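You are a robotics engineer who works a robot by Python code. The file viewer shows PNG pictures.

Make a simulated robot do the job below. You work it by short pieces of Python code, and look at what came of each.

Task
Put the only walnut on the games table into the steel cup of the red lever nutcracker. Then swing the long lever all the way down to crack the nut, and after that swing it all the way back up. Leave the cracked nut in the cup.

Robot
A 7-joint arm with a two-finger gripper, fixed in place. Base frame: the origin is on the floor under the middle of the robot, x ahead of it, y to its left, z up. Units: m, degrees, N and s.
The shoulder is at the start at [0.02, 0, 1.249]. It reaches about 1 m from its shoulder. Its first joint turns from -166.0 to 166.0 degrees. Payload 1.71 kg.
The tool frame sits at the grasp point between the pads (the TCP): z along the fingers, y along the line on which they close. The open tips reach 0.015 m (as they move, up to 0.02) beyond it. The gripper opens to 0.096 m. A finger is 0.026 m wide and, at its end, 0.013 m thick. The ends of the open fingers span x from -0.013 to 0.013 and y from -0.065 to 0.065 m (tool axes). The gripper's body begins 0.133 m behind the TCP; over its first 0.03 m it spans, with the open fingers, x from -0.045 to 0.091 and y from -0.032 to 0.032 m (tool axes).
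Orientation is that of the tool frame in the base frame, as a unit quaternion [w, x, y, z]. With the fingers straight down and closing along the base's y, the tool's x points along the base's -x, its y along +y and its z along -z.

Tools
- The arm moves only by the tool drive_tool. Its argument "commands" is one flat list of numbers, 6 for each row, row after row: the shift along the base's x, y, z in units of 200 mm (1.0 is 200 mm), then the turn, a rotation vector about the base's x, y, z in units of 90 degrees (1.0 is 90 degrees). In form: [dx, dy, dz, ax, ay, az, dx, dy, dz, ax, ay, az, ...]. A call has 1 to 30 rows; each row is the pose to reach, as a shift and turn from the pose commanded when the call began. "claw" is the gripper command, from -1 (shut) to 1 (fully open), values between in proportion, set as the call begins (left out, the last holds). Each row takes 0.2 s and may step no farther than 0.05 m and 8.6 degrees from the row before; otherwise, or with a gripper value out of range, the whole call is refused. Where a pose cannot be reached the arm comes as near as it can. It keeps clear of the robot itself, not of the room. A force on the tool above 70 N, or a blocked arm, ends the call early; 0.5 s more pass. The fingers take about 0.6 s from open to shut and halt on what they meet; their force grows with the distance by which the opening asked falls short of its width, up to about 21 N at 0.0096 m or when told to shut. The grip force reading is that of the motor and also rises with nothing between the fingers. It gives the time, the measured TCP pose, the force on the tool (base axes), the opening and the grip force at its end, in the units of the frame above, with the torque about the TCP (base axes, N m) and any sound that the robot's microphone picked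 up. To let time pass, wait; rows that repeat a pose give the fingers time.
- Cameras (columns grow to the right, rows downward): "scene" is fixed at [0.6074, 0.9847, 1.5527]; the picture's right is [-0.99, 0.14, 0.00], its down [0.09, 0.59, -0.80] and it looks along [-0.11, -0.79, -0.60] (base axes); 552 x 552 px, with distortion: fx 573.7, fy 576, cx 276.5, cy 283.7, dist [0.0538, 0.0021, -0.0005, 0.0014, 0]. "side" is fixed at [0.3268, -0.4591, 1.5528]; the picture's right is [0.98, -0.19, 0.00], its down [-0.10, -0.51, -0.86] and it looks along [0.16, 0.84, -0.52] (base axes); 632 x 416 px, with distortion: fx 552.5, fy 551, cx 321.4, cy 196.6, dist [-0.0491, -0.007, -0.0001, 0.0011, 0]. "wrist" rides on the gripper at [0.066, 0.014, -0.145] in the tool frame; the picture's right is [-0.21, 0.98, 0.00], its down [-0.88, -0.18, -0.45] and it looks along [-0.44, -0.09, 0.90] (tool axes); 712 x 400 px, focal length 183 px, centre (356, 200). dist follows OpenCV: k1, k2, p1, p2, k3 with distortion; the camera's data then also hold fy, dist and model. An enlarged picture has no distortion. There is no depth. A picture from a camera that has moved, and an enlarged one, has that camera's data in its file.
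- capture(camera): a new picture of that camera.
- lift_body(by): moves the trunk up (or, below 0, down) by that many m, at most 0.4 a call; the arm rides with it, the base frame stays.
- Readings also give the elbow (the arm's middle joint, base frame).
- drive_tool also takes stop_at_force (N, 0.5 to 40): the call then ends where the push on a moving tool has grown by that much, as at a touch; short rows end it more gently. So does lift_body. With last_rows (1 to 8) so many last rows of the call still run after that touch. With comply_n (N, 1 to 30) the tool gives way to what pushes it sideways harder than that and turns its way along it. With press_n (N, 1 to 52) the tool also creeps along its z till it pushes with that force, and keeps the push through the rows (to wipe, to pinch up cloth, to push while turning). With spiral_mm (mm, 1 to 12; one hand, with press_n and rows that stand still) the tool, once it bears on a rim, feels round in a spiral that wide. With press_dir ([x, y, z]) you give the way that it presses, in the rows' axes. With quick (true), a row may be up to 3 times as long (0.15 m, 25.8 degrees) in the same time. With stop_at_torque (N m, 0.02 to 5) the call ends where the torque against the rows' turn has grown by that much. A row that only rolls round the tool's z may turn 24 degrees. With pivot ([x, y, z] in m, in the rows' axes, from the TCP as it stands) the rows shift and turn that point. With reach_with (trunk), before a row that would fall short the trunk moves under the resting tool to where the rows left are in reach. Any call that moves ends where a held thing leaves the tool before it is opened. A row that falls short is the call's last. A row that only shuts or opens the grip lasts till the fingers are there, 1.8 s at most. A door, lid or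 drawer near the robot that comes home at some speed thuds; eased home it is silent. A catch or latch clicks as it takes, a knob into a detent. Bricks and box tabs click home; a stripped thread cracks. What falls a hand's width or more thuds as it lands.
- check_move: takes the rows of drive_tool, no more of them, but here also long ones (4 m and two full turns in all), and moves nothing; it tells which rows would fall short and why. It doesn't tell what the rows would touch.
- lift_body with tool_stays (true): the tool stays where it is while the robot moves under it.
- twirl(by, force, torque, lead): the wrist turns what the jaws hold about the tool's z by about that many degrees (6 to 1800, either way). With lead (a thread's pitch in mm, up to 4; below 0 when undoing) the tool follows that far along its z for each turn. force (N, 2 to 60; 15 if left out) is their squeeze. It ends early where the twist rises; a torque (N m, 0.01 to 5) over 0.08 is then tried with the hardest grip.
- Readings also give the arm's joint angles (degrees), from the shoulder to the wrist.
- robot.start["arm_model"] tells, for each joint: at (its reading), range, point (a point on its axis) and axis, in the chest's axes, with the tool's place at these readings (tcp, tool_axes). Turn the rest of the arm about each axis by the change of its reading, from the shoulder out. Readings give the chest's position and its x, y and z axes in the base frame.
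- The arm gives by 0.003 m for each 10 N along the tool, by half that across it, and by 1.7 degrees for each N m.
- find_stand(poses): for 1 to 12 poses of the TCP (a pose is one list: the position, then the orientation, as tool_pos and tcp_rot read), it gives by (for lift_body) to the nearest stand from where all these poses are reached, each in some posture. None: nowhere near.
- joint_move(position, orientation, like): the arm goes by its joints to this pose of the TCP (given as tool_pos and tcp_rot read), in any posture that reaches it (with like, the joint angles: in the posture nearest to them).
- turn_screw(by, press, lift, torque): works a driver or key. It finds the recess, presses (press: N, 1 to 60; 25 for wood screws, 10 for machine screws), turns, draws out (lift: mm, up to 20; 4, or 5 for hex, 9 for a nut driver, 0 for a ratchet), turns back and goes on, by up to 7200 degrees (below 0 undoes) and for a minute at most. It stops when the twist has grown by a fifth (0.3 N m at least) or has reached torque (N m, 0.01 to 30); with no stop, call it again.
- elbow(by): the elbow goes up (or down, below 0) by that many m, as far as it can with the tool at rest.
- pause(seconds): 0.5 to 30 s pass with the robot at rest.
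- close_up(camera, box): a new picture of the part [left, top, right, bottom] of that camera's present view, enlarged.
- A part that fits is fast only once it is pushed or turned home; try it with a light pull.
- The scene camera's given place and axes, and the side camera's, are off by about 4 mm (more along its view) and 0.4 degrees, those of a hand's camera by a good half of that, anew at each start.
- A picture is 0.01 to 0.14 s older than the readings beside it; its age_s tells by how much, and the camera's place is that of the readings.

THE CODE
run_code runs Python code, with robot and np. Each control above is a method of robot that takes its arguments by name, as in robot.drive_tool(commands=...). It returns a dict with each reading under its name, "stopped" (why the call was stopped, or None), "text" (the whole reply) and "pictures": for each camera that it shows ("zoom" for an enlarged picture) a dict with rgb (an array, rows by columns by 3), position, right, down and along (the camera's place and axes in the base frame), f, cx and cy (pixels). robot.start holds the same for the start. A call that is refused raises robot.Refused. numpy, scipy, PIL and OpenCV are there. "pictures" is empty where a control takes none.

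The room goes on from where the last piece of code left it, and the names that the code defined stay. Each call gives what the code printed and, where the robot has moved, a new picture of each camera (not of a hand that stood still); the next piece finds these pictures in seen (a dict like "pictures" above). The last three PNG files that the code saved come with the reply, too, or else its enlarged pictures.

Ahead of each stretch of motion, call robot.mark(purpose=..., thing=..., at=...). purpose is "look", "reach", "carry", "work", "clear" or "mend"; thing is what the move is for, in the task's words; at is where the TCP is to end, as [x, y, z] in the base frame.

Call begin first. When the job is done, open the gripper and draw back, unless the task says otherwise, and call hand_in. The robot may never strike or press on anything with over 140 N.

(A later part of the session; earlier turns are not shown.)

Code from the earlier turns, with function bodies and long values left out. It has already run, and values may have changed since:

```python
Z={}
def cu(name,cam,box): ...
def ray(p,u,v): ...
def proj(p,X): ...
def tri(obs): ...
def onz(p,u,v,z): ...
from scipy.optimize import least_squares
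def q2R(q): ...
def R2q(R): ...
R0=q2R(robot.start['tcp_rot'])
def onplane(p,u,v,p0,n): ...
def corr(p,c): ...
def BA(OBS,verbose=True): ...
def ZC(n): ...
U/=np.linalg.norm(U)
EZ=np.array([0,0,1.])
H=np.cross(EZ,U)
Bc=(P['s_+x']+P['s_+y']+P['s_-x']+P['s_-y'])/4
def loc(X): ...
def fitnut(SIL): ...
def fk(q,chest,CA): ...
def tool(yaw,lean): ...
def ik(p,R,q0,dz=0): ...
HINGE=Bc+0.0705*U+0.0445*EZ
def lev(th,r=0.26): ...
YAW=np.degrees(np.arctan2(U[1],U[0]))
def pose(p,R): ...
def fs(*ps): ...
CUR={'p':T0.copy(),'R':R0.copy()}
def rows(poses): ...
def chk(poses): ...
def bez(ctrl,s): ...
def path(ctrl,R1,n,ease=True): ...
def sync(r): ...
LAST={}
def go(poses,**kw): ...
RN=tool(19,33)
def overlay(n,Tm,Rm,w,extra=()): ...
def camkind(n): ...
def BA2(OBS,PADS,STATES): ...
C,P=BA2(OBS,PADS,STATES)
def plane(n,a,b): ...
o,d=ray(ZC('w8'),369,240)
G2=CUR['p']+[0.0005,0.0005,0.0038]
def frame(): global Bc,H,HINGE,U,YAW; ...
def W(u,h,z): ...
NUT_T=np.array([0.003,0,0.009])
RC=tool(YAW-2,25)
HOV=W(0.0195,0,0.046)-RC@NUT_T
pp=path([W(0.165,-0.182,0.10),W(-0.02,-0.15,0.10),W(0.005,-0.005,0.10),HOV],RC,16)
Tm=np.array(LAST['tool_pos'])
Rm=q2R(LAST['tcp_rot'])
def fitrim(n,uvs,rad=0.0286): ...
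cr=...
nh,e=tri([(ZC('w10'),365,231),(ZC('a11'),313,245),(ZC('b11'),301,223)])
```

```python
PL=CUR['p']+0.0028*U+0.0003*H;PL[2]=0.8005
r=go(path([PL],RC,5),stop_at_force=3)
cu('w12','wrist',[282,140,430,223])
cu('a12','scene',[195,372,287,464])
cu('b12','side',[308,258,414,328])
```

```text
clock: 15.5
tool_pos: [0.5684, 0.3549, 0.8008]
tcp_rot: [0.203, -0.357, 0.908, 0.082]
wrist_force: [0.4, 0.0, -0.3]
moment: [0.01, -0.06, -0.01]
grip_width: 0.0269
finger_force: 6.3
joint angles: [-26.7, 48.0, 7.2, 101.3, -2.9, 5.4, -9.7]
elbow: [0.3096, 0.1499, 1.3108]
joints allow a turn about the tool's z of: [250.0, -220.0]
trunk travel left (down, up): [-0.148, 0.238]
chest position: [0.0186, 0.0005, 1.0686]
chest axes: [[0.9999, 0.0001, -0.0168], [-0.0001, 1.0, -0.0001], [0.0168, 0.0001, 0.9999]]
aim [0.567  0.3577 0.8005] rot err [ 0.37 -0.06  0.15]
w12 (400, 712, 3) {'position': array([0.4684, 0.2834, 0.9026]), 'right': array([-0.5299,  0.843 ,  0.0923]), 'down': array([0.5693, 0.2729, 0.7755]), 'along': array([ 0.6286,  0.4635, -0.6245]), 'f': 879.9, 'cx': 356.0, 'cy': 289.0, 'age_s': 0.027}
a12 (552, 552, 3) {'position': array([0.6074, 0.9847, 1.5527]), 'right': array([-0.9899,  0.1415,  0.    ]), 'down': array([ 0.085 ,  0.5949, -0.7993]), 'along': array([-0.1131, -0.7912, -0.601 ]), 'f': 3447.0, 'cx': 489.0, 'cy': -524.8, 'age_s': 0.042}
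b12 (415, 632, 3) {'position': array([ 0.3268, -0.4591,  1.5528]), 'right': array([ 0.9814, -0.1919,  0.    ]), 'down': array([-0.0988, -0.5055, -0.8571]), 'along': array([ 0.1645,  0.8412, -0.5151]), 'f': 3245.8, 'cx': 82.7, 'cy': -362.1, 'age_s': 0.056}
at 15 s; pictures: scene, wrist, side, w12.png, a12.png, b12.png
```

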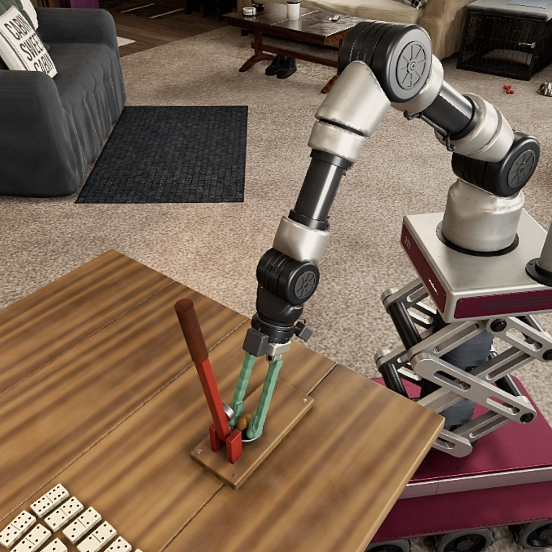

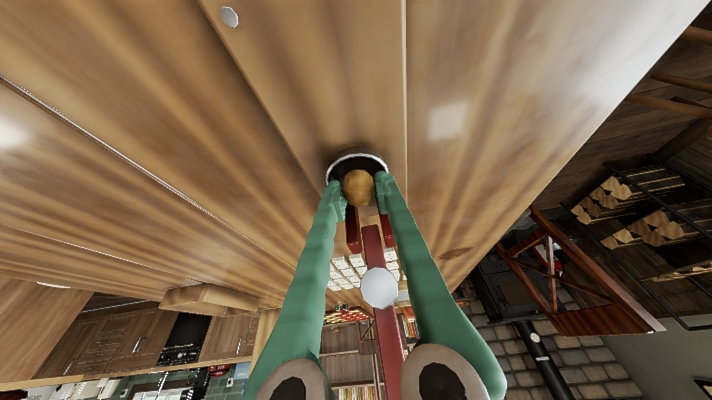

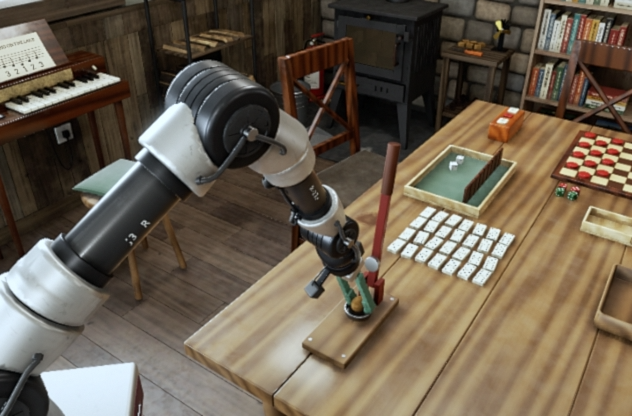

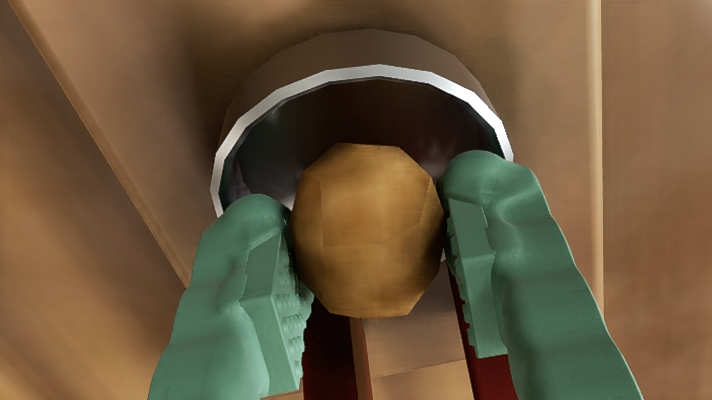

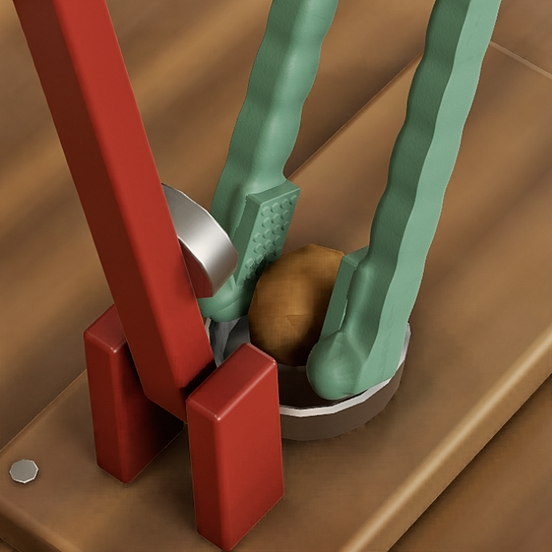

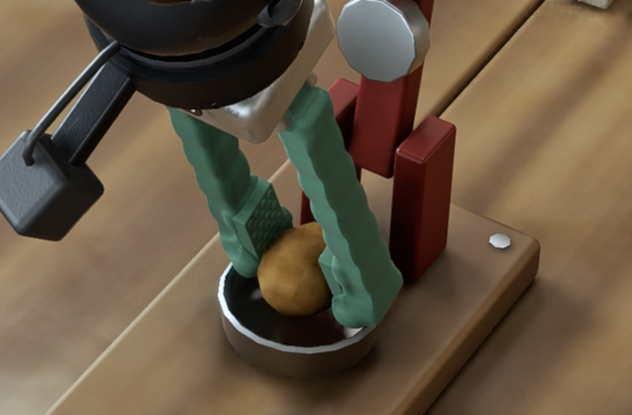

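```python
robot.mark(purpose='clear',thing='walnut',at=[float(x) for x in PL])
r=go([(PL,RC),(PL,RC)],claw=-0.27)
cu('w13','wrist',[282,140,430,223])
cu('a13','scene',[195,372,287,464])
cu('b13','side',[308,258,414,328])
```

```text
clock: 16.2
tool_pos: [0.567, 0.3556, 0.8027]
tcp_rot: [0.203, -0.356, 0.908, 0.082]
wrist_force: [-2.2, -0.4, 4.9]
mean force: [-1.56, -0.32, 3.37]
moment: [-0.11, -0.03, -0.01]
grip_width: 0.035
finger_force: 0.0
joint angles: [-26.7, 47.9, 7.2, 101.3, -2.9, 5.6, -9.7]
elbow: [0.3097, 0.1509, 1.3089]
joints allow a turn about the tool's z of: [250.0, -220.0]
trunk travel left (down, up): [-0.148, 0.238]
chest position: [0.018, 0.0002, 1.0687]
chest axes: [[0.9999, 0.0001, -0.0163], [-0.0001, 1.0, 0.0002], [0.0163, -0.0002, 0.9999]]
aim [0.567  0.3577 0.8005] rot err [ 0.39 -0.05  0.05]
w13 (400, 712, 3) {'position': array([0.4684, 0.2829, 0.9057]), 'right': array([-0.5286,  0.8439,  0.0922]), 'down': array([0.5694, 0.2719, 0.7758]), 'along': array([ 0.6296,  0.4626, -0.6242]), 'f': 879.9, 'cx': 356.0, 'cy': 289.0, 'age_s': 0.041}
a13 (552, 552, 3) {'position': array([0.6074, 0.9847, 1.5527]), 'right': array([-0.9899,  0.1415,  0.    ]), 'down': array([ 0.085 ,  0.5949, -0.7993]), 'along': array([-0.1131, -0.7912, -0.601 ]), 'f': 3447.0, 'cx': 489.0, 'cy': -524.8, 'age_s': 0.056}
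b13 (415, 632, 3) {'position': array([ 0.3268, -0.4591,  1.5528]), 'right': array([ 0.9814, -0.1919,  0.    ]), 'down': array([-0.0988, -0.5055, -0.8571]), 'along': array([ 0.1645,  0.8412, -0.5151]), 'f': 3245.8, 'cx': 82.7, 'cy': -362.1, 'age_s': 0.07}
at 16 s; pictures: scene, wrist, side, w13.png, a13.png, b13.png
```

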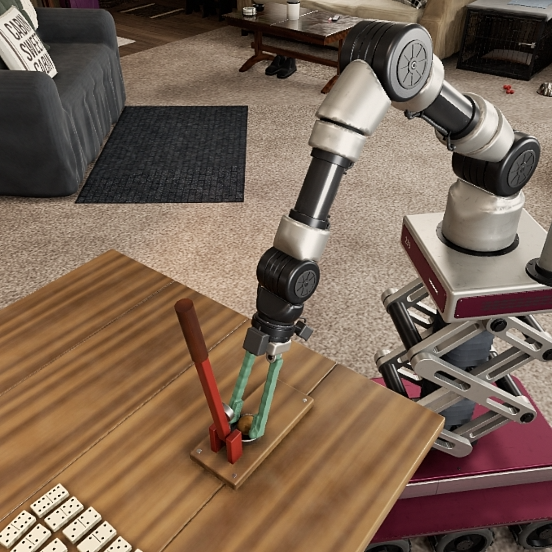

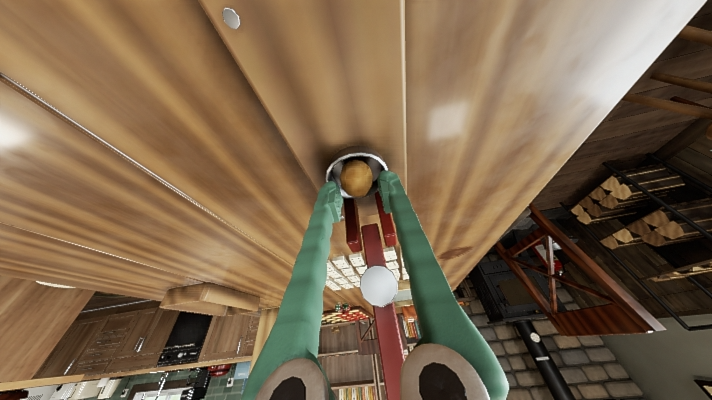

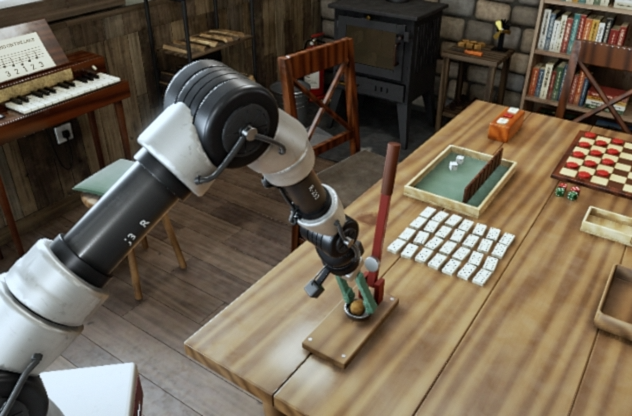

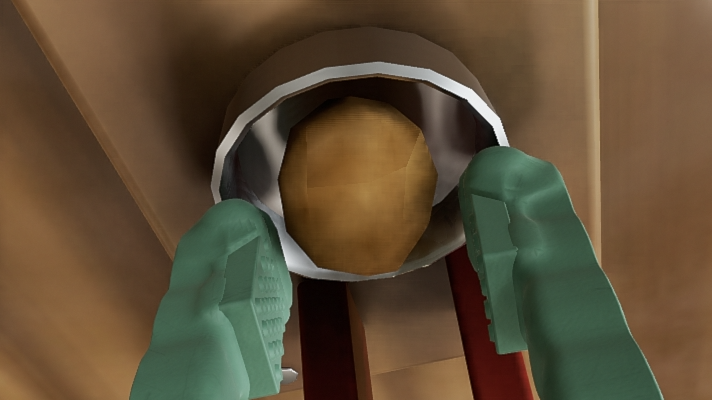

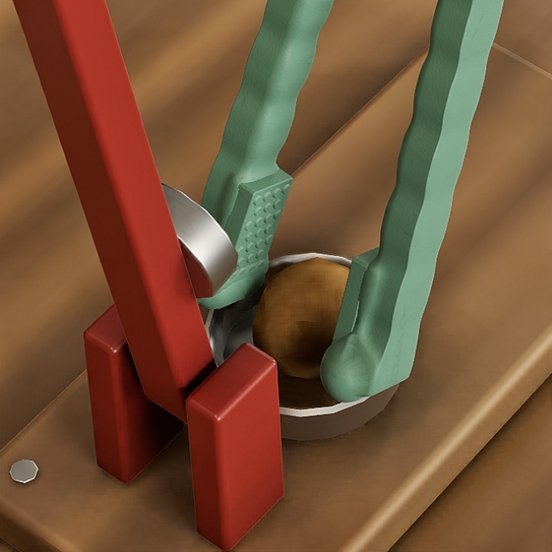

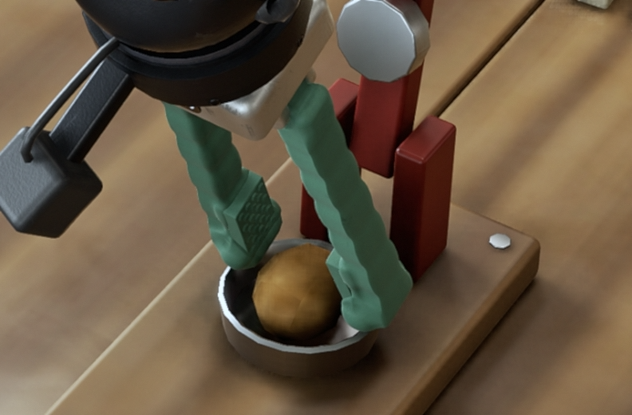

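```python
# pad corners in the tool frame, from the wrist picture's own pose
CAMT=np.array([0.066,0.014,-0.145])
p0=robot.start['pictures']['wrist'];RCT=R0.T@np.stack([p0['right'],p0['down'],p0['along']],1)
def toolcam(n):
    p=dict(Z[n]);p['position']=CAMT;p['right'],p['down'],p['along']=RCT.T
    return corr(p,C[2])
for n,uvs in {'w12':[(281,230),(271,293),(448,200),(465,255)],'w6':[(217,250),(213,300),(513,191),(521,240)]}.items():
    for uv in uvs: print(n,onplane(toolcam(n),*uv,[0.0088,0,0],np.array([1.,0,0])))
nh,e=tri([(ZC('w13'),358,186),(ZC('a13'),314,319),(ZC('b13'),299,293)]);print(nh,loc(nh),e)
HINGE=W(0.0698,-0.0003,0.0470);print(HINGE,lev(100.2,0.30),P['top'])
RG=0.268;PIV=np.array([0,0,-0.005])
def grip_pose(th,lean,r=None): 
    R=tool(YAW,lean);return lev(th,r or RG)-R@PIV,R
q=np.array(LAST['joint angles'])
for th,ln in [(100,15),(100,18),(80,19),(60,20),(40,21),(20,22),(0,22),(-6,22)]:
    p,R=grip_pose(th,ln);q,e=ik(p-[0.018,0,0],R,q,-0.18);print(th,ln,q.round(0),round(e,1))
print(chk([(W(0.0,0,0.15),tool(YAW,22))]+[grip_pose(th,ln) for th,ln in [(100,16),(80,18),(60,20),(40,21),(20,22),(0,22),(-6,22)]]))
```

```text
w12 [ 0.0088 -0.0161  0.0058]
w12 [ 0.0088 -0.0157 -0.0202]
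w12 [0.0088 0.0147 0.0045]
w12 [ 0.0088  0.0151 -0.0198]
w6 [ 0.0088 -0.0333  0.0034]
w6 [ 0.0088 -0.0297 -0.0215]
w6 [0.0088 0.032  0.0041]
w6 [ 0.0088  0.0287 -0.0208]
[0.5653 0.3544 0.7823] [ 0.0177 -0.0009  0.015 ] [1.2419 1.047  0.3418]
[0.6019 0.3915 0.8143] [0.6396 0.429  1.1096] [0.6413 0.4296 1.1094]
100 15 [-32.  49.   7.  45.  -3.  71.  -8.] 0.0
100 18 [-31.  46.   8.  51.  -3.  65.  -9.] 0.0
80 19 [-27.  30.   8.  82.  -1.  50. -11.] 0.0
60 20 [-23.  19.   9. 104.   3.  37. -16.] 0.0
40 21 [-16.  16.  13. 123.   7.  22. -23.] 0.0
20 22 [ -8.  22.  19. 135.   6.   3. -26.] 0.0
0 22 [-10.  36.  17. 139.   4. -14. -28.] 0.0
-6 22 [-10.  41.  16. 138.   4. -18. -28.] 0.0
every row is in reach
at 16 s; pictures: scene, wrist, side
```

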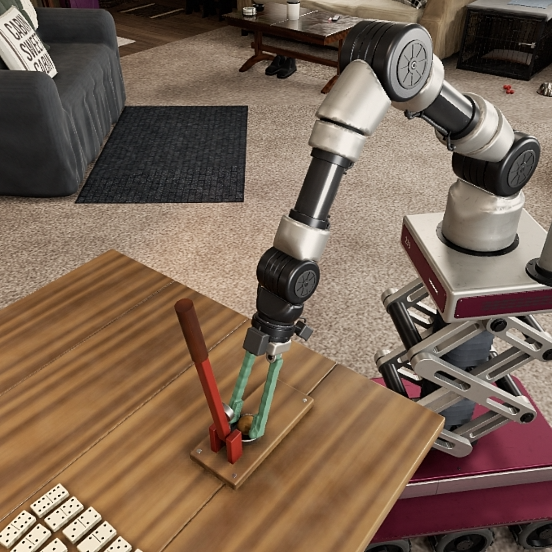

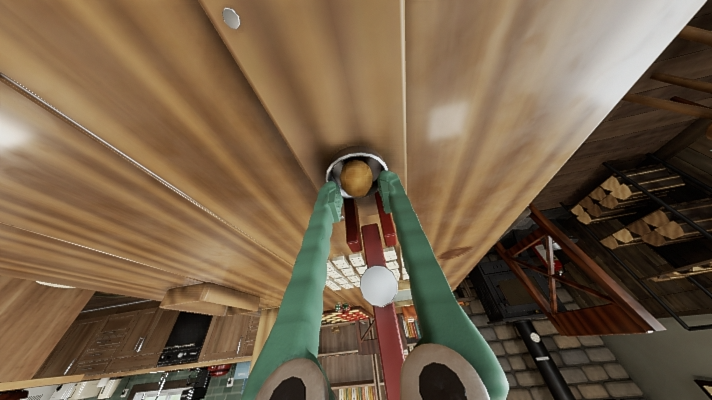

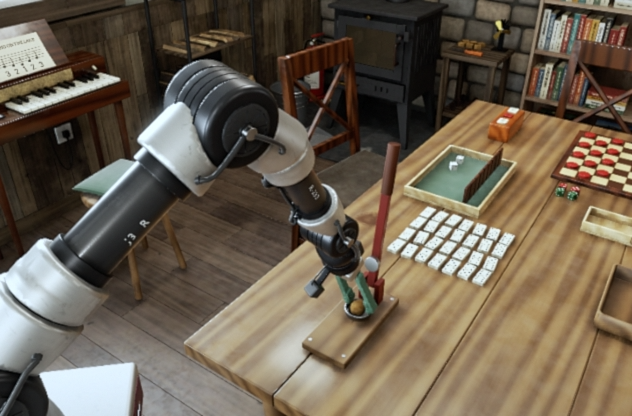

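```python
PIV=np.array([0,0,-0.003]);LEAN=18
GP,GR=grip_pose(100.4,LEAN)
robot.mark(purpose='reach',thing='long lever of the nutcracker',at=[float(x) for x in GP])
pp=path([CUR['p']+0.09*EZ-0.02*U,GP-0.10*U+0.02*EZ,GP],GR,14)
for p,R in pp: print(loc(p))
r=go(pp,claw=0.1)
cu('w14','wrist',[267,150,445,250])
cu('a14','scene',[146,270,238,362])
cu('b14','side',[338,125,444,195])
```

```text
[0.0194 0.0003 0.042 ]
[0.0172 0.0003 0.0568]
[0.0151 0.0003 0.0773]
[0.014  0.0003 0.1028]
[0.0145 0.0002 0.1321]
[0.0169 0.0001 0.164 ]
[0.022  0.0001 0.197 ]
[ 0.03   -0.      0.2294]
[ 0.0416 -0.0001  0.2592]
[ 0.0572 -0.0002  0.284 ]
[ 0.0761 -0.0003  0.3008]
[ 0.0952 -0.0003  0.3082]
[ 0.1102 -0.0003  0.309 ]
[ 0.1191 -0.0003  0.3077]
clock: 19.5
tool_pos: [0.636, 0.4252, 1.0759]
tcp_rot: [0.143, -0.375, 0.914, 0.061]
wrist_force: [-0.4, 0.1, -0.2]
moment: [0.03, -0.02, -0.01]
grip_width: 0.0529
finger_force: 0.1
joint angles: [-31.3, 45.6, 7.3, 50.2, -3.1, 66.2, -8.4]
elbow: [0.2872, 0.1684, 1.3262]
joints allow a turn about the tool's z of: [200.0, -170.0]
trunk travel left (down, up): [-0.148, 0.238]
chest position: [0.0183, 0.0003, 1.0688]
chest axes: [[0.9999, 0.0001, -0.0166], [-0.0001, 1.0, 0.0], [0.0166, 0.0, 0.9999]]
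aim [0.6368 0.4263 1.0751] rot err [ 0.09  0.25 -0.17]
w14 (400, 712, 3) {'position': array([0.5516, 0.3598, 1.1931]), 'right': array([-0.548 ,  0.8339,  0.0651]), 'down': array([0.6282, 0.3589, 0.6904]), 'along': array([ 0.5523,  0.4191, -0.7205]), 'f': 731.6, 'cx': 356.0, 'cy': 200.0, 'age_s': 0.027}
a14 (552, 552, 3) {'position': array([0.6074, 0.9847, 1.5527]), 'right': array([-0.9899,  0.1415,  0.    ]), 'down': array([ 0.085 ,  0.5949, -0.7993]), 'along': array([-0.1131, -0.7912, -0.601 ]), 'f': 3450.0, 'cx': 783.2, 'cy': 82.6, 'age_s': 0.076}
b14 (415, 632, 3) {'position': array([ 0.3268, -0.4591,  1.5528]), 'right': array([ 0.9814, -0.1919,  0.    ]), 'down': array([-0.0988, -0.5055, -0.8571]), 'along': array([ 0.1645,  0.8412, -0.5151]), 'f': 3258.0, 'cx': -95.4, 'cy': 424.2, 'age_s': 0.09}
at 19 s; pictures: scene, wrist, side, w14.png, a14.png, b14.png
```

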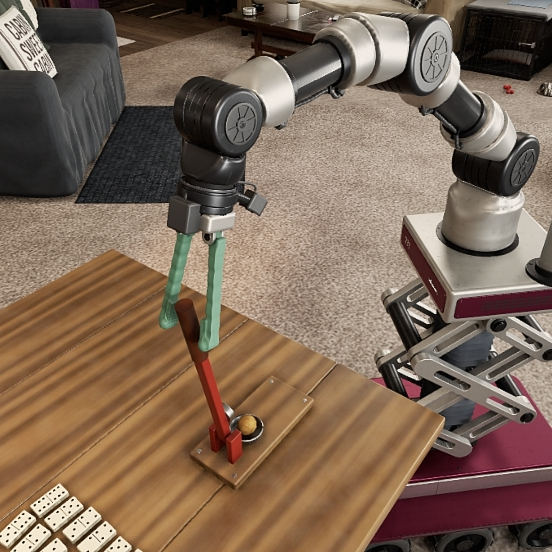

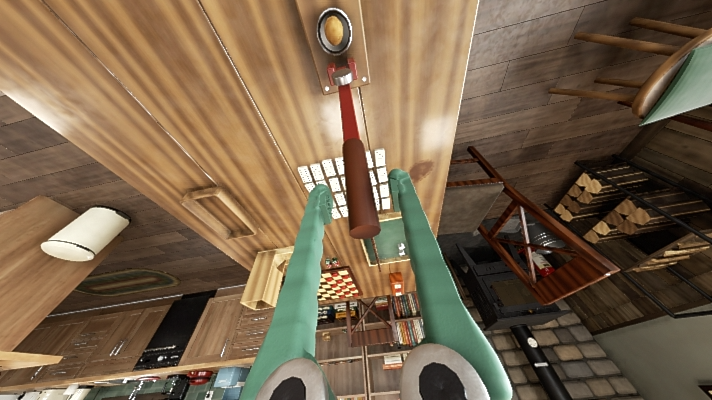

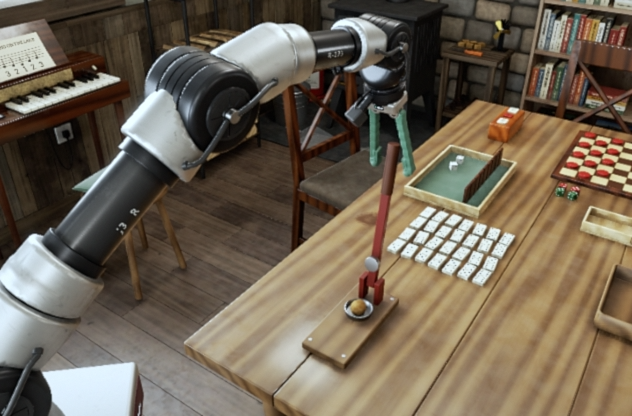

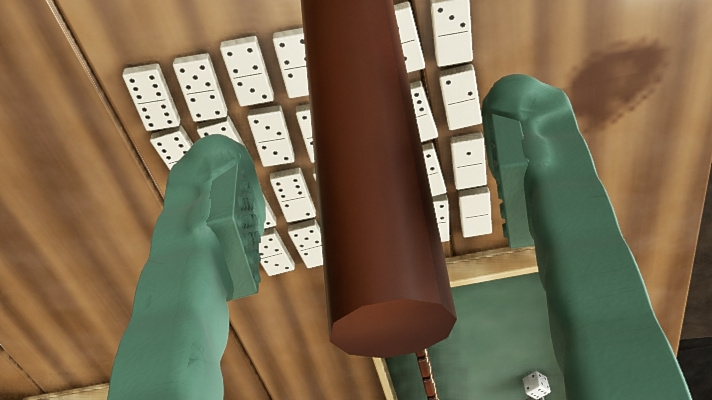

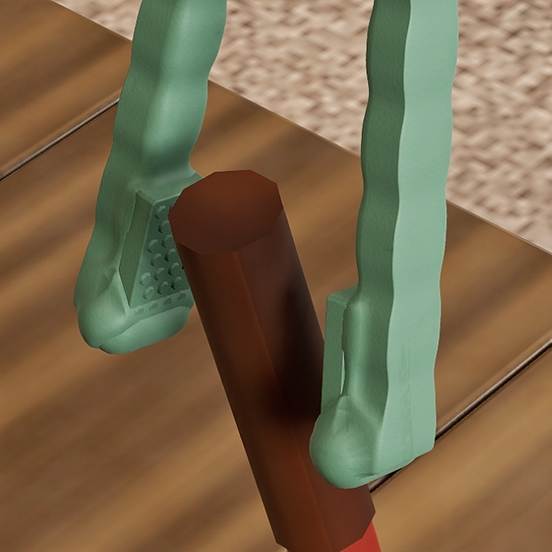

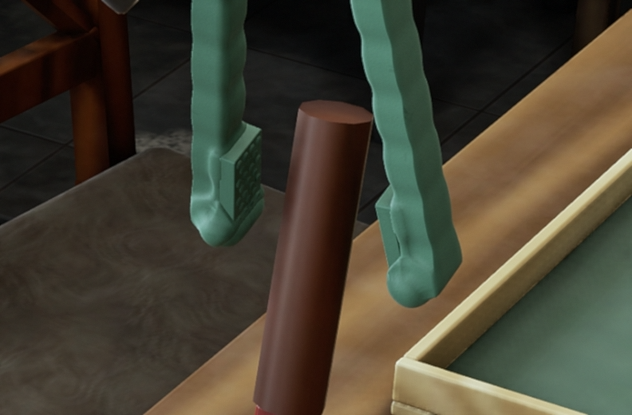

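```python
Tm=np.array(LAST['tool_pos']);Rm=q2R(LAST['tcp_rot'])
tp,e=tri([(ZC('w14'),393,326),(ZC('a14'),225.5,211.5),(ZC('b14'),336,111.5)]);print(tp,e,Rm.T@(tp-Tm))
l=(tp-HINGE)/np.linalg.norm(tp-HINGE);print(np.linalg.norm(tp-HINGE),np.degrees(np.arctan2(l[2],-l@U)))
for s in (0.02,0.03,0.04): print(Rm.T@(tp-s*l-Tm))
for n in ('a14','b14'): overlay(n,Tm,Rm,0.0529,[tp,Tm])
cu('w15','wrist',[248,0,426,100])
```

```text
[0.6413 0.4293 1.1092] [0.3498 0.1684 0.3879] [-0.0166 -0.0007 -0.0296]
0.2998245818148083 100.49360412425091
[-0.0071 -0.0007 -0.012 ]
[-0.0023 -0.0007 -0.0032]
[ 0.0024 -0.0007  0.0056]
w15 (400, 712, 3) {'position': array([0.5516, 0.3598, 1.1931]), 'right': array([-0.548 ,  0.8339,  0.0651]), 'down': array([0.6282, 0.3589, 0.6904]), 'along': array([ 0.5523,  0.4191, -0.7205]), 'f': 731.6, 'cx': 432.0, 'cy': 800.0, 'age_s': 0.027}
at 19 s; pictures: a14o.png, b14o.png, w15.png
```

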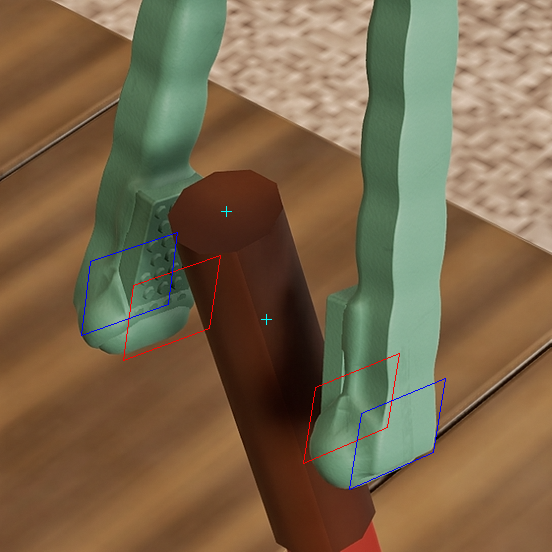

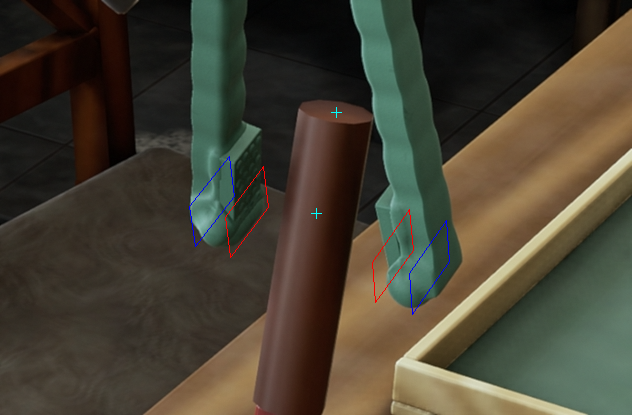

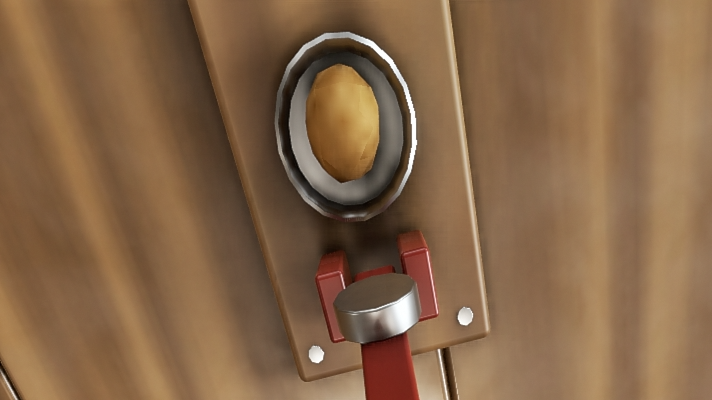

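```python
OFF=0.0018*U-0.0004*H
GP2=GP+OFF
r=go([(GP2,GR),(GP2,GR)],claw=-0.66)
def arc(t0,t1,n,lean=None,off=None):
    out=[]
    for i in range(1,n+1):
        t=i/n;e=0.65*(1-np.cos(np.pi*t))/2+0.35*t
        p,R=grip_pose(t0+(t1-t0)*e,lean or LEAN);out.append((p+(OFF if off is None else off),R))
    return out
assert 0.018<r['grip_width']<0.027
robot.mark(purpose='work',thing='long lever of the nutcracker, swung down to crack the nut',at=[float(x) for x in grip_pose(-4,LEAN)[0]])
r=go(arc(100.4,40,14))
cu('w16','wrist',[267,130,445,230])
cu('a15','scene',[230,230,368,368])
cu('b15','side',[230,150,389,255])
```

```text
clock: 20.1
tool_pos: [0.6382, 0.4257, 1.0745]
tcp_rot: [0.141, -0.376, 0.914, 0.06]
wrist_force: [-1.0, 1.8, 0.6]
moment: [0.02, 0.05, 0.02]
grip_width: 0.0233
finger_force: 12.5
joint angles: [-31.3, 46.1, 7.4, 49.1, -3.0, 66.8, -8.5]
elbow: [0.2893, 0.1678, 1.323]
joints allow a turn about the tool's z of: [190.0, -170.0]
trunk travel left (down, up): [-0.148, 0.238]
chest position: [0.0183, 0.0005, 1.0688]
chest axes: [[0.9999, 0.0001, -0.0165], [-0.0001, 1.0, -0.0002], [0.0165, 0.0002, 0.9999]]
aim [0.6384 0.4273 1.0751] rot err [-0.12  0.41 -0.07]
clock: 23.2
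tool_pos: [0.461, 0.2489, 0.98]
tcp_rot: [0.145, -0.376, 0.913, 0.06]
wrist_force: [5.3, 5.8, -5.5]
moment: [0.11, -0.06, 0.05]
grip_width: 0.0226
finger_force: 11.0
joint angles: [-18.3, 16.0, 11.1, 119.8, 3.5, 26.1, -19.2]
elbow: [0.1574, 0.0557, 1.4431]
joints allow a turn about the tool's z of: [250.0, -210.0]
trunk travel left (down, up): [-0.148, 0.238]
chest position: [0.0182, 0.0009, 1.0698]
chest axes: [[0.9998, 0.0, -0.0174], [-0.0001, 1.0, -0.0006], [0.0174, 0.0006, 0.9998]]
aim [0.4585 0.2484 0.9838] rot err [ 0.06 -0.02 -0.05]
w16 (400, 712, 3) {'position': array([0.3749, 0.1841, 1.0975]), 'right': array([-0.5503,  0.8325,  0.0639]), 'down': array([0.6216, 0.3574, 0.697 ]), 'along': array([ 0.5574,  0.4233, -0.7142]), 'f': 731.6, 'cx': 356.0, 'cy': 280.0, 'age_s': 0.032}
a15 (552, 552, 3) {'position': array([0.6074, 0.9847, 1.5527]), 'right': array([-0.9899,  0.1415,  0.    ]), 'down': array([ 0.085 ,  0.5949, -0.7993]), 'along': array([-0.1131, -0.7912, -0.601 ]), 'f': 2298.0, 'cx': 186.2, 'cy': 214.9, 'age_s': 0.08}
b15 (415, 632, 3) {'position': array([ 0.3268, -0.4591,  1.5528]), 'right': array([ 0.9814, -0.1919,  0.    ]), 'down': array([-0.0988, -0.5055, -0.8571]), 'along': array([ 0.1645,  0.8412, -0.5151]), 'f': 2172.9, 'cx': 363.1, 'cy': 183.9, 'age_s': 0.094}
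at 23 s; pictures: scene, wrist, side, w16.png, a15.png, b15.png
```

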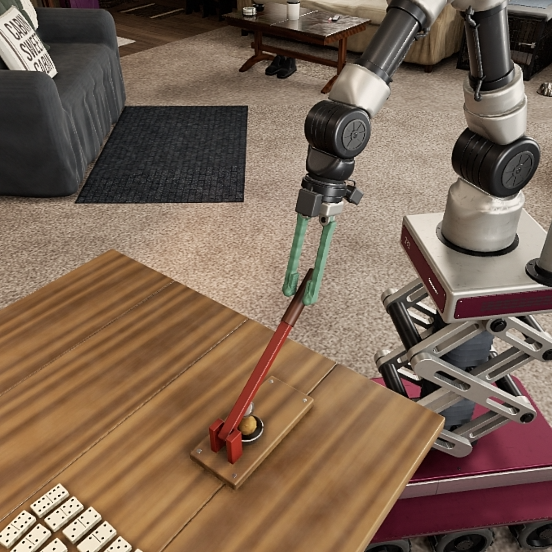

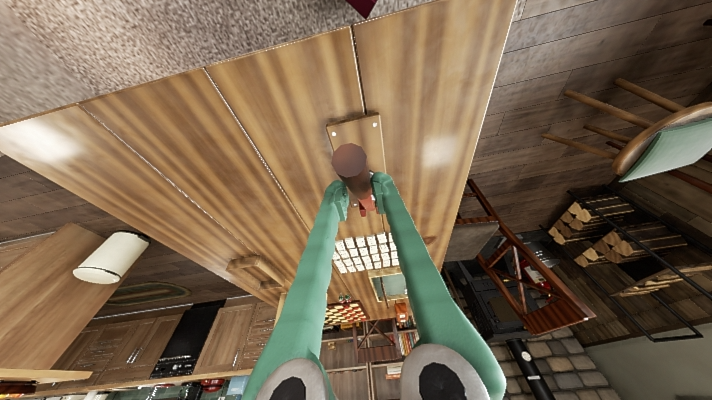

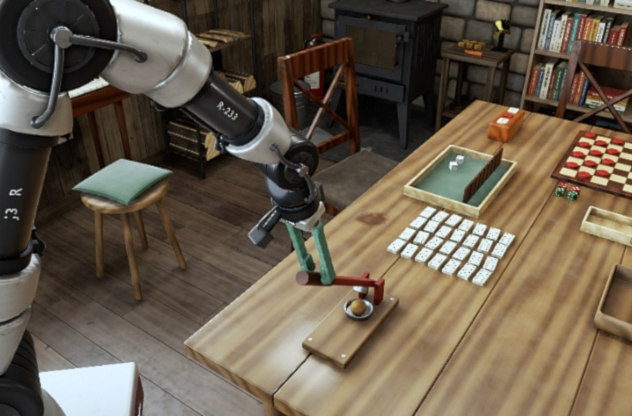

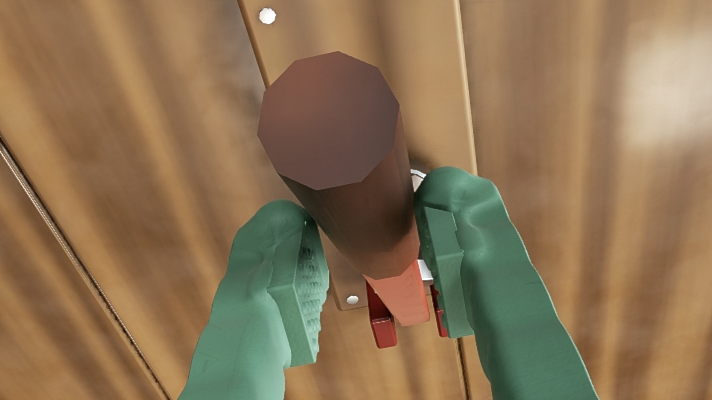

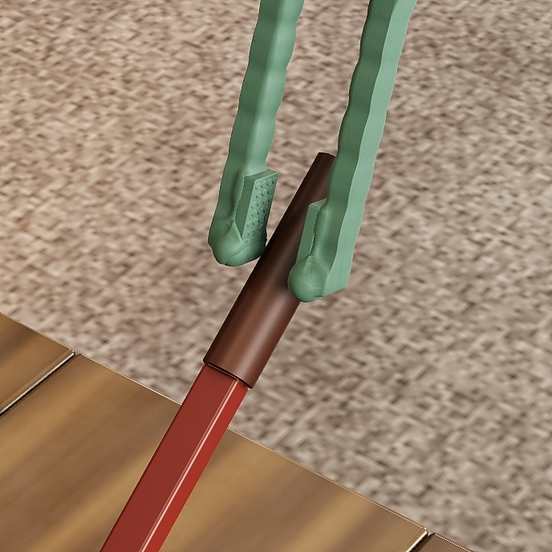

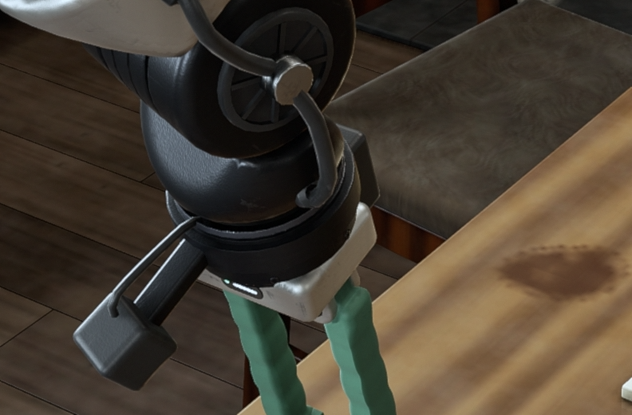

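```python
Tm=np.array(LAST['tool_pos']);Rm=q2R(LAST['tcp_rot'])
cu('b16','side',[285,245,391,315])
cu('a16','scene',[185,385,277,477])
cu('a17','scene',[255,245,347,337])
```

```text
b16 (415, 632, 3) {'position': array([ 0.3268, -0.4591,  1.5528]), 'right': array([ 0.9814, -0.1919,  0.    ]), 'down': array([-0.0988, -0.5055, -0.8571]), 'along': array([ 0.1645,  0.8412, -0.5151]), 'f': 3249.9, 'cx': 218.2, 'cy': -285.7, 'age_s': 0.094}
a16 (552, 552, 3) {'position': array([0.6074, 0.9847, 1.5527]), 'right': array([-0.9899,  0.1415,  0.    ]), 'down': array([ 0.085 ,  0.5949, -0.7993]), 'along': array([-0.1131, -0.7912, -0.601 ]), 'f': 3450.0, 'cx': 549.0, 'cy': -602.4, 'age_s': 0.08}
a17 (552, 552, 3) {'position': array([0.6074, 0.9847, 1.5527]), 'right': array([-0.9899,  0.1415,  0.    ]), 'down': array([ 0.085 ,  0.5949, -0.7993]), 'along': array([-0.1131, -0.7912, -0.601 ]), 'f': 3443.9, 'cx': 129.0, 'cy': 232.3, 'age_s': 0.08}
at 23 s; pictures: b16.png, a16.png, a17.png
```

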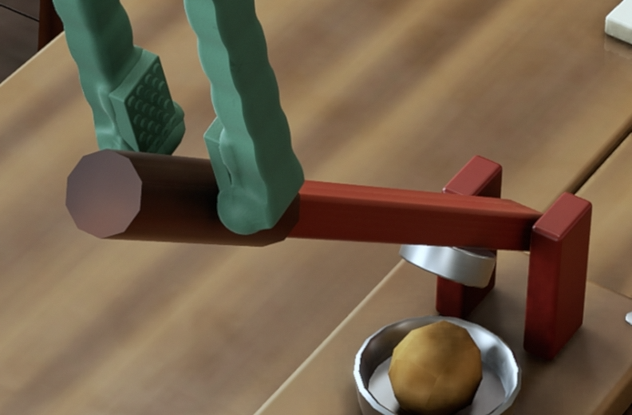

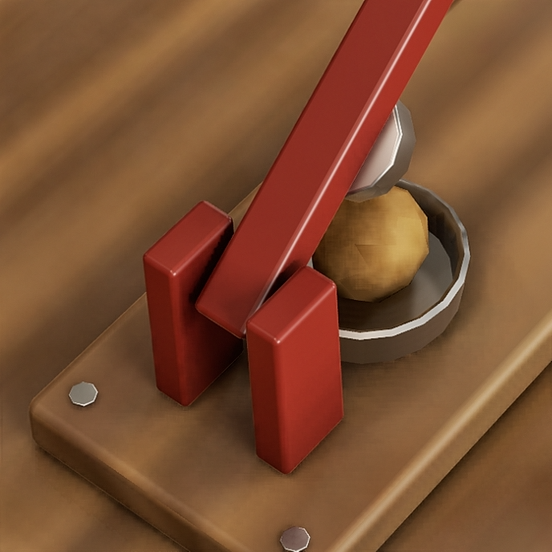

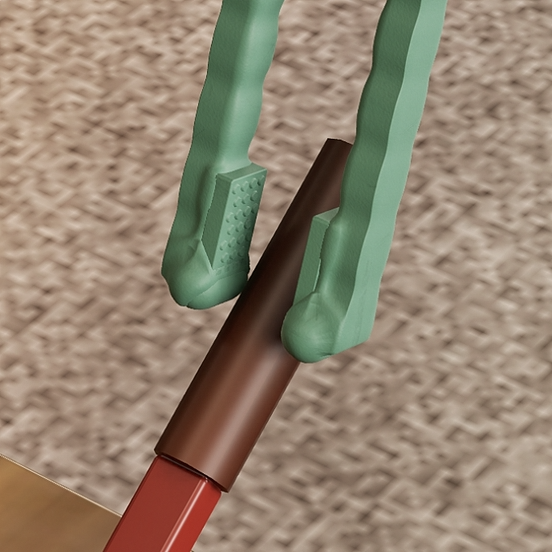

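```python
tp2,e=tri([(ZC('w16'),329,121),(ZC('b16'),104,194)]);print(tp2,loc(tp2),e,'tool',Rm.T@(tp2-Tm))
print('planes',loc(onplane(ZC('b16'),104,194,HINGE,H)),proj(ZC('a17'),tp2))
lo2=onplane(ZC('a17'),192,471,HINGE,H);print('low',loc(lo2))
lo1=onplane(ZC('a4'),324,431,HINGE,H)
print('up',loc(tp),loc(lo1))
print('r',np.linalg.norm(tp2-HINGE),np.linalg.norm(lo2-HINGE),np.linalg.norm(lo1-HINGE))
for uv in [(243,333),(420,0)]: print('edge',loc(onplane(ZC('a16'),*uv,HINGE+0.0075*H,H)))
for uv in [(195,307),(366,0)]: print('edge',loc(onplane(ZC('a16'),*uv,HINGE-0.008*H,H)))
for uv in [(203,315),(98,0)]: print('edge up',loc(onplane(ZC('a2'),*uv,HINGE-0.008*H,H)))
l=(tp2-HINGE)/np.linalg.norm(tp2-HINGE);print(np.degrees(np.arctan2(l[2],-l@U)))
for s in (0.02,0.03,0.04,0.05,0.06): print(s,Rm.T@(tp2-s*l-Tm))
F=np.array(LAST['wrist_force']);M=np.array(LAST['moment']);print(Rm.T@F,Rm.T@M,Rm.T@np.cross(F,M)/(F@F))
```

```text
[0.4306 0.2192 0.9906] [-0.1732 -0.0018  0.2232] [0.5113 0.5113] tool [ 0.0372  0.0003 -0.0233]
planes [-0.1718 -0.0003  0.2211] [362.5895 157.5056]
low [-0.092  -0.0003  0.1636]
up [ 0.1244 -0.0013  0.3418] [ 0.1076 -0.0003  0.2418]
r 0.3001861026663869 0.1994575842091711 0.19844911191153522
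edge [0.0791 0.0072 0.0428]
edge [0.0031 0.0072 0.1049]
edge [ 0.0807 -0.0083  0.0432]
edge [ 0.0072 -0.0083  0.0984]
edge up [ 0.078  -0.0083  0.0372]
edge up [ 0.1032 -0.0083  0.1797]
35.95131753190376
0.02 [ 0.0254  0.0004 -0.0071]
0.03 [0.0195 0.0005 0.001 ]
0.04 [0.0137 0.0005 0.0091]
0.05 [0.0078 0.0006 0.0172]
0.06 [0.0019 0.0006 0.0253]
[-5.7556  0.382   7.6621] [-0.0496 -0.12   -0.0365] [ 0.0098 -0.0064  0.0077]
at 23 s; pictures: none, as the robot has not moved
```

```python
PIV=np.array([0.0105,0,0.0135]);RG=0.2546;OFF=-0.0004*H
print(grip_pose(36,LEAN)[0]+OFF,Tm,CUR['p'])
r=go(arc(36,5,8))
print(LAST['grip_width'])
cu('w17','wrist',[267,110,445,210])
cu('b17','side',[255,275,414,380])
cu('a18','scene',[185,385,277,477])
```

```text
[0.4602 0.2501 0.9801] [0.461  0.2489 0.98  ] [0.4585 0.2484 0.9838]
clock: 25.2
tool_pos: [0.4261, 0.2145, 0.8541]
tcp_rot: [0.146, -0.377, 0.913, 0.06]
wrist_force: [-3.8, -1.8, 6.0]
moment: [-0.01, 0.1, 0.03]
grip_width: 0.0207
finger_force: 7.8
joint angles: [-15.8, 27.6, 11.6, 133.1, 3.9, 1.9, -23.5]
elbow: [0.2312, 0.0688, 1.4111]
joints allow a turn about the tool's z of: [270.0, -230.0]
trunk travel left (down, up): [-0.148, 0.238]
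chest position: [0.0185, -0.0011, 1.0686]
chest axes: [[0.9999, 0.0, -0.0161], [0.0, 1.0, 0.0003], [0.0161, -0.0003, 0.9999]]
aim [0.4264 0.2166 0.8526] rot err [ 0.09 -0.13  0.04]
0.0207
w17 (400, 712, 3) {'position': array([0.3401, 0.1505, 0.9729]), 'right': array([-0.5509,  0.8324,  0.061 ]), 'down': array([0.6218, 0.3605, 0.6954]), 'along': array([ 0.5567,  0.421 , -0.7161]), 'f': 731.6, 'cx': 356.0, 'cy': 360.0, 'age_s': 0.025}
b17 (415, 632, 3) {'position': array([ 0.3268, -0.4591,  1.5528]), 'right': array([ 0.9814, -0.1919,  0.    ]), 'down': array([-0.0988, -0.5055, -0.8571]), 'along': array([ 0.1645,  0.8412, -0.5151]), 'f': 2153.1, 'cx': 264.8, 'cy': -306.7, 'age_s': 0.088}
a18 (552, 552, 3) {'position': array([0.6074, 0.9847, 1.5527]), 'right': array([-0.9899,  0.1415,  0.    ]), 'down': array([ 0.085 ,  0.5949, -0.7993]), 'along': array([-0.1131, -0.7912, -0.601 ]), 'f': 3450.0, 'cx': 549.0, 'cy': -602.4, 'age_s': 0.074}
at 25 s; pictures: scene, wrist, side, w17.png, b17.png, a18.png
```

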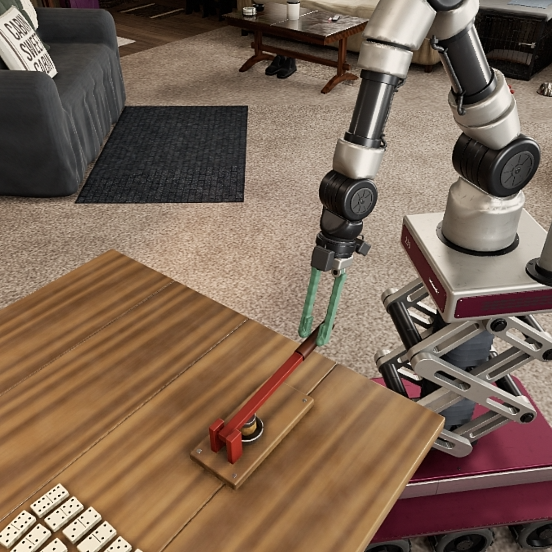

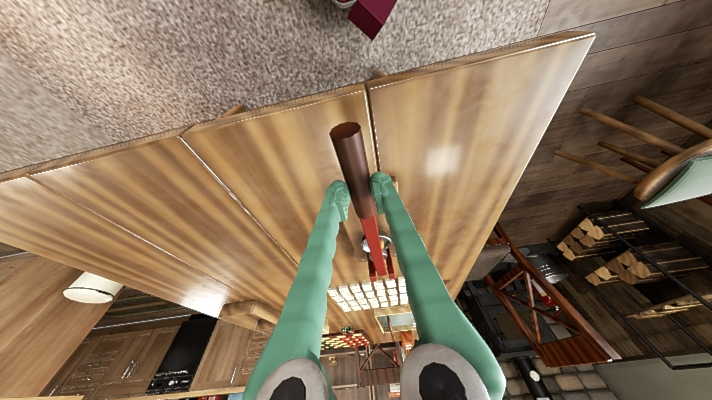

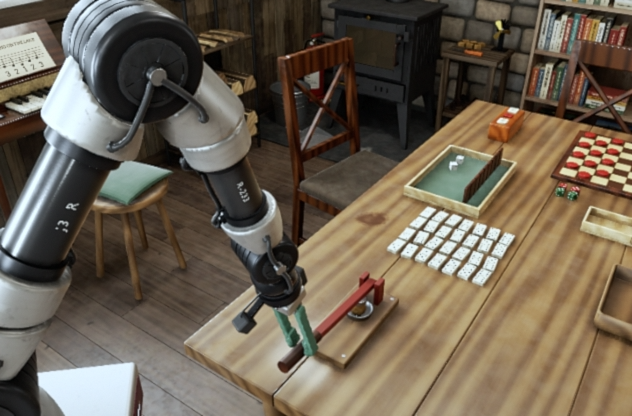

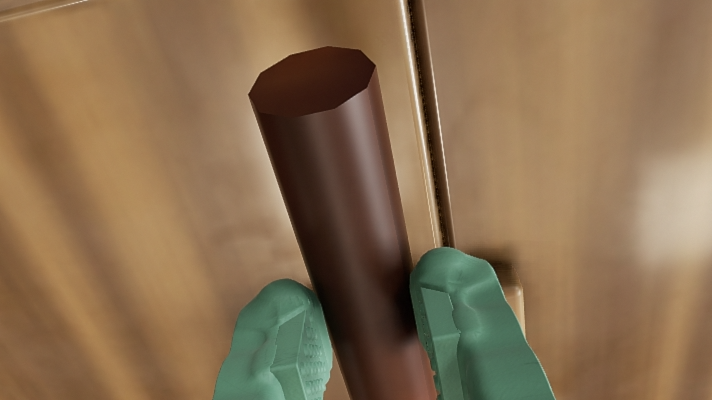

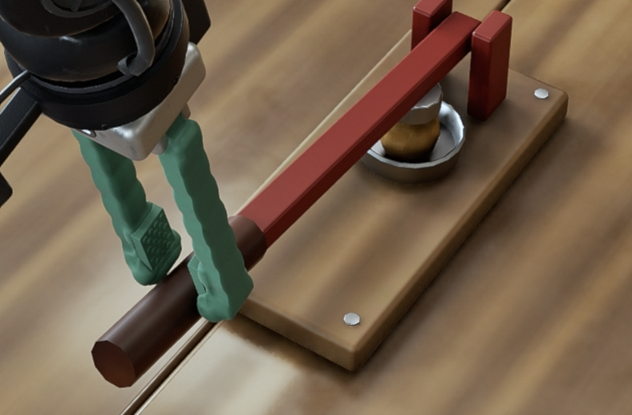

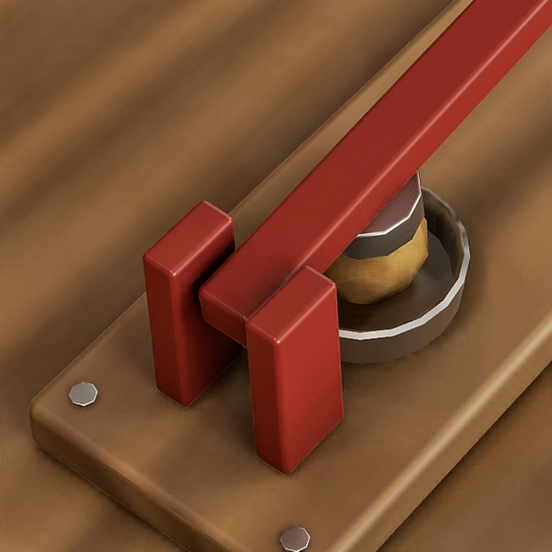

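```python
def lever_state(obs):
    Tm=np.array(LAST['tool_pos']);Rm=q2R(LAST['tcp_rot'])
    t,e=tri([(ZC(n),u,v) for n,u,v in obs]);l=(t-HINGE)/np.linalg.norm(t-HINGE)
    th=np.degrees(np.arctan2(l[2],-l@U))
    print('end',t,loc(t),e,'r',np.linalg.norm(t-HINGE),'angle',th)
    a=Rm.T@(t-Tm);d=-Rm.T@l
    print('axis at x=0',a-d*a[0]/d[0],'from end',-a[0]/d[0],' at z=.013',a+d*(0.013-a[2])/d[2],(0.013-a[2])/d[2])
    return th
th=lever_state([('w17',312.5,81),('b17',114,364)])
p0=CUR['p'].copy()
pp=[(p0-EZ*0.0025*i-U*min(0.002,0.0005*i),GR) for i in range(1,9)]
r=go(pp,claw=-1,stop_at_force=40)
cu('w18','wrist',[267,110,445,210])
cu('b18','side',[255,275,414,380])
cu('a19','scene',[185,385,277,477])
```

```text
end [0.3897 0.1791 0.837 ] [-0.2304 -0.0014  0.0696] [0.8902 0.8902] r 0.3010612456871316 angle 4.306116737174499
axis at x=0 [0.     0.0008 0.0226] from end 0.057953521255818895  at z=.013 [0.0233 0.0007 0.013 ] 0.03276584371718281
clock: 27.2
tool_pos: [0.4262, 0.2127, 0.8417]
tcp_rot: [0.148, -0.376, 0.913, 0.06]
wrist_force: [-3.7, 0.2, 23.3]
moment: [0.02, 0.06, -0.04]
grip_width: 0.0207
finger_force: 20.1
joint angles: [-15.5, 29.7, 11.7, 133.6, 3.7, -0.9, -23.8]
elbow: [0.2426, 0.0706, 1.4014]
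joints allow a turn about the tool's z of: [350.0, -310.0]
trunk travel left (down, up): [-0.148, 0.238]
chest position: [0.0173, 0.0007, 1.0695]
chest axes: [[0.9999, 0.0, -0.0152], [0.0, 1.0, 0.0004], [0.0152, -0.0004, 0.9999]]
aim [0.425  0.2151 0.8326] rot err [ 0.19 -0.34 -0.07]
w18 (400, 712, 3) {'position': array([0.3372, 0.1487, 0.9576]), 'right': array([-0.5509,  0.8322,  0.0631]), 'down': array([0.6203, 0.3577, 0.698 ]), 'along': array([ 0.5583,  0.4237, -0.7133]), 'f': 731.6, 'cx': 356.0, 'cy': 360.0, 'age_s': 0.036}
b18 (415, 632, 3) {'position': array([ 0.3268, -0.4591,  1.5528]), 'right': array([ 0.9814, -0.1919,  0.    ]), 'down': array([-0.0988, -0.5055, -0.8571]), 'along': array([ 0.1645,  0.8412, -0.5151]), 'f': 2153.1, 'cx': 264.8, 'cy': -306.7, 'age_s': 0.098}
a19 (552, 552, 3) {'position': array([0.6074, 0.9847, 1.5527]), 'right': array([-0.9899,  0.1415,  0.    ]), 'down': array([ 0.085 ,  0.5949, -0.7993]), 'along': array([-0.1131, -0.7912, -0.601 ]), 'f': 3450.0, 'cx': 549.0, 'cy': -602.4, 'age_s': 0.084}
at 27 s; pictures: scene, wrist, side, w18.png, b18.png, a19.png
```

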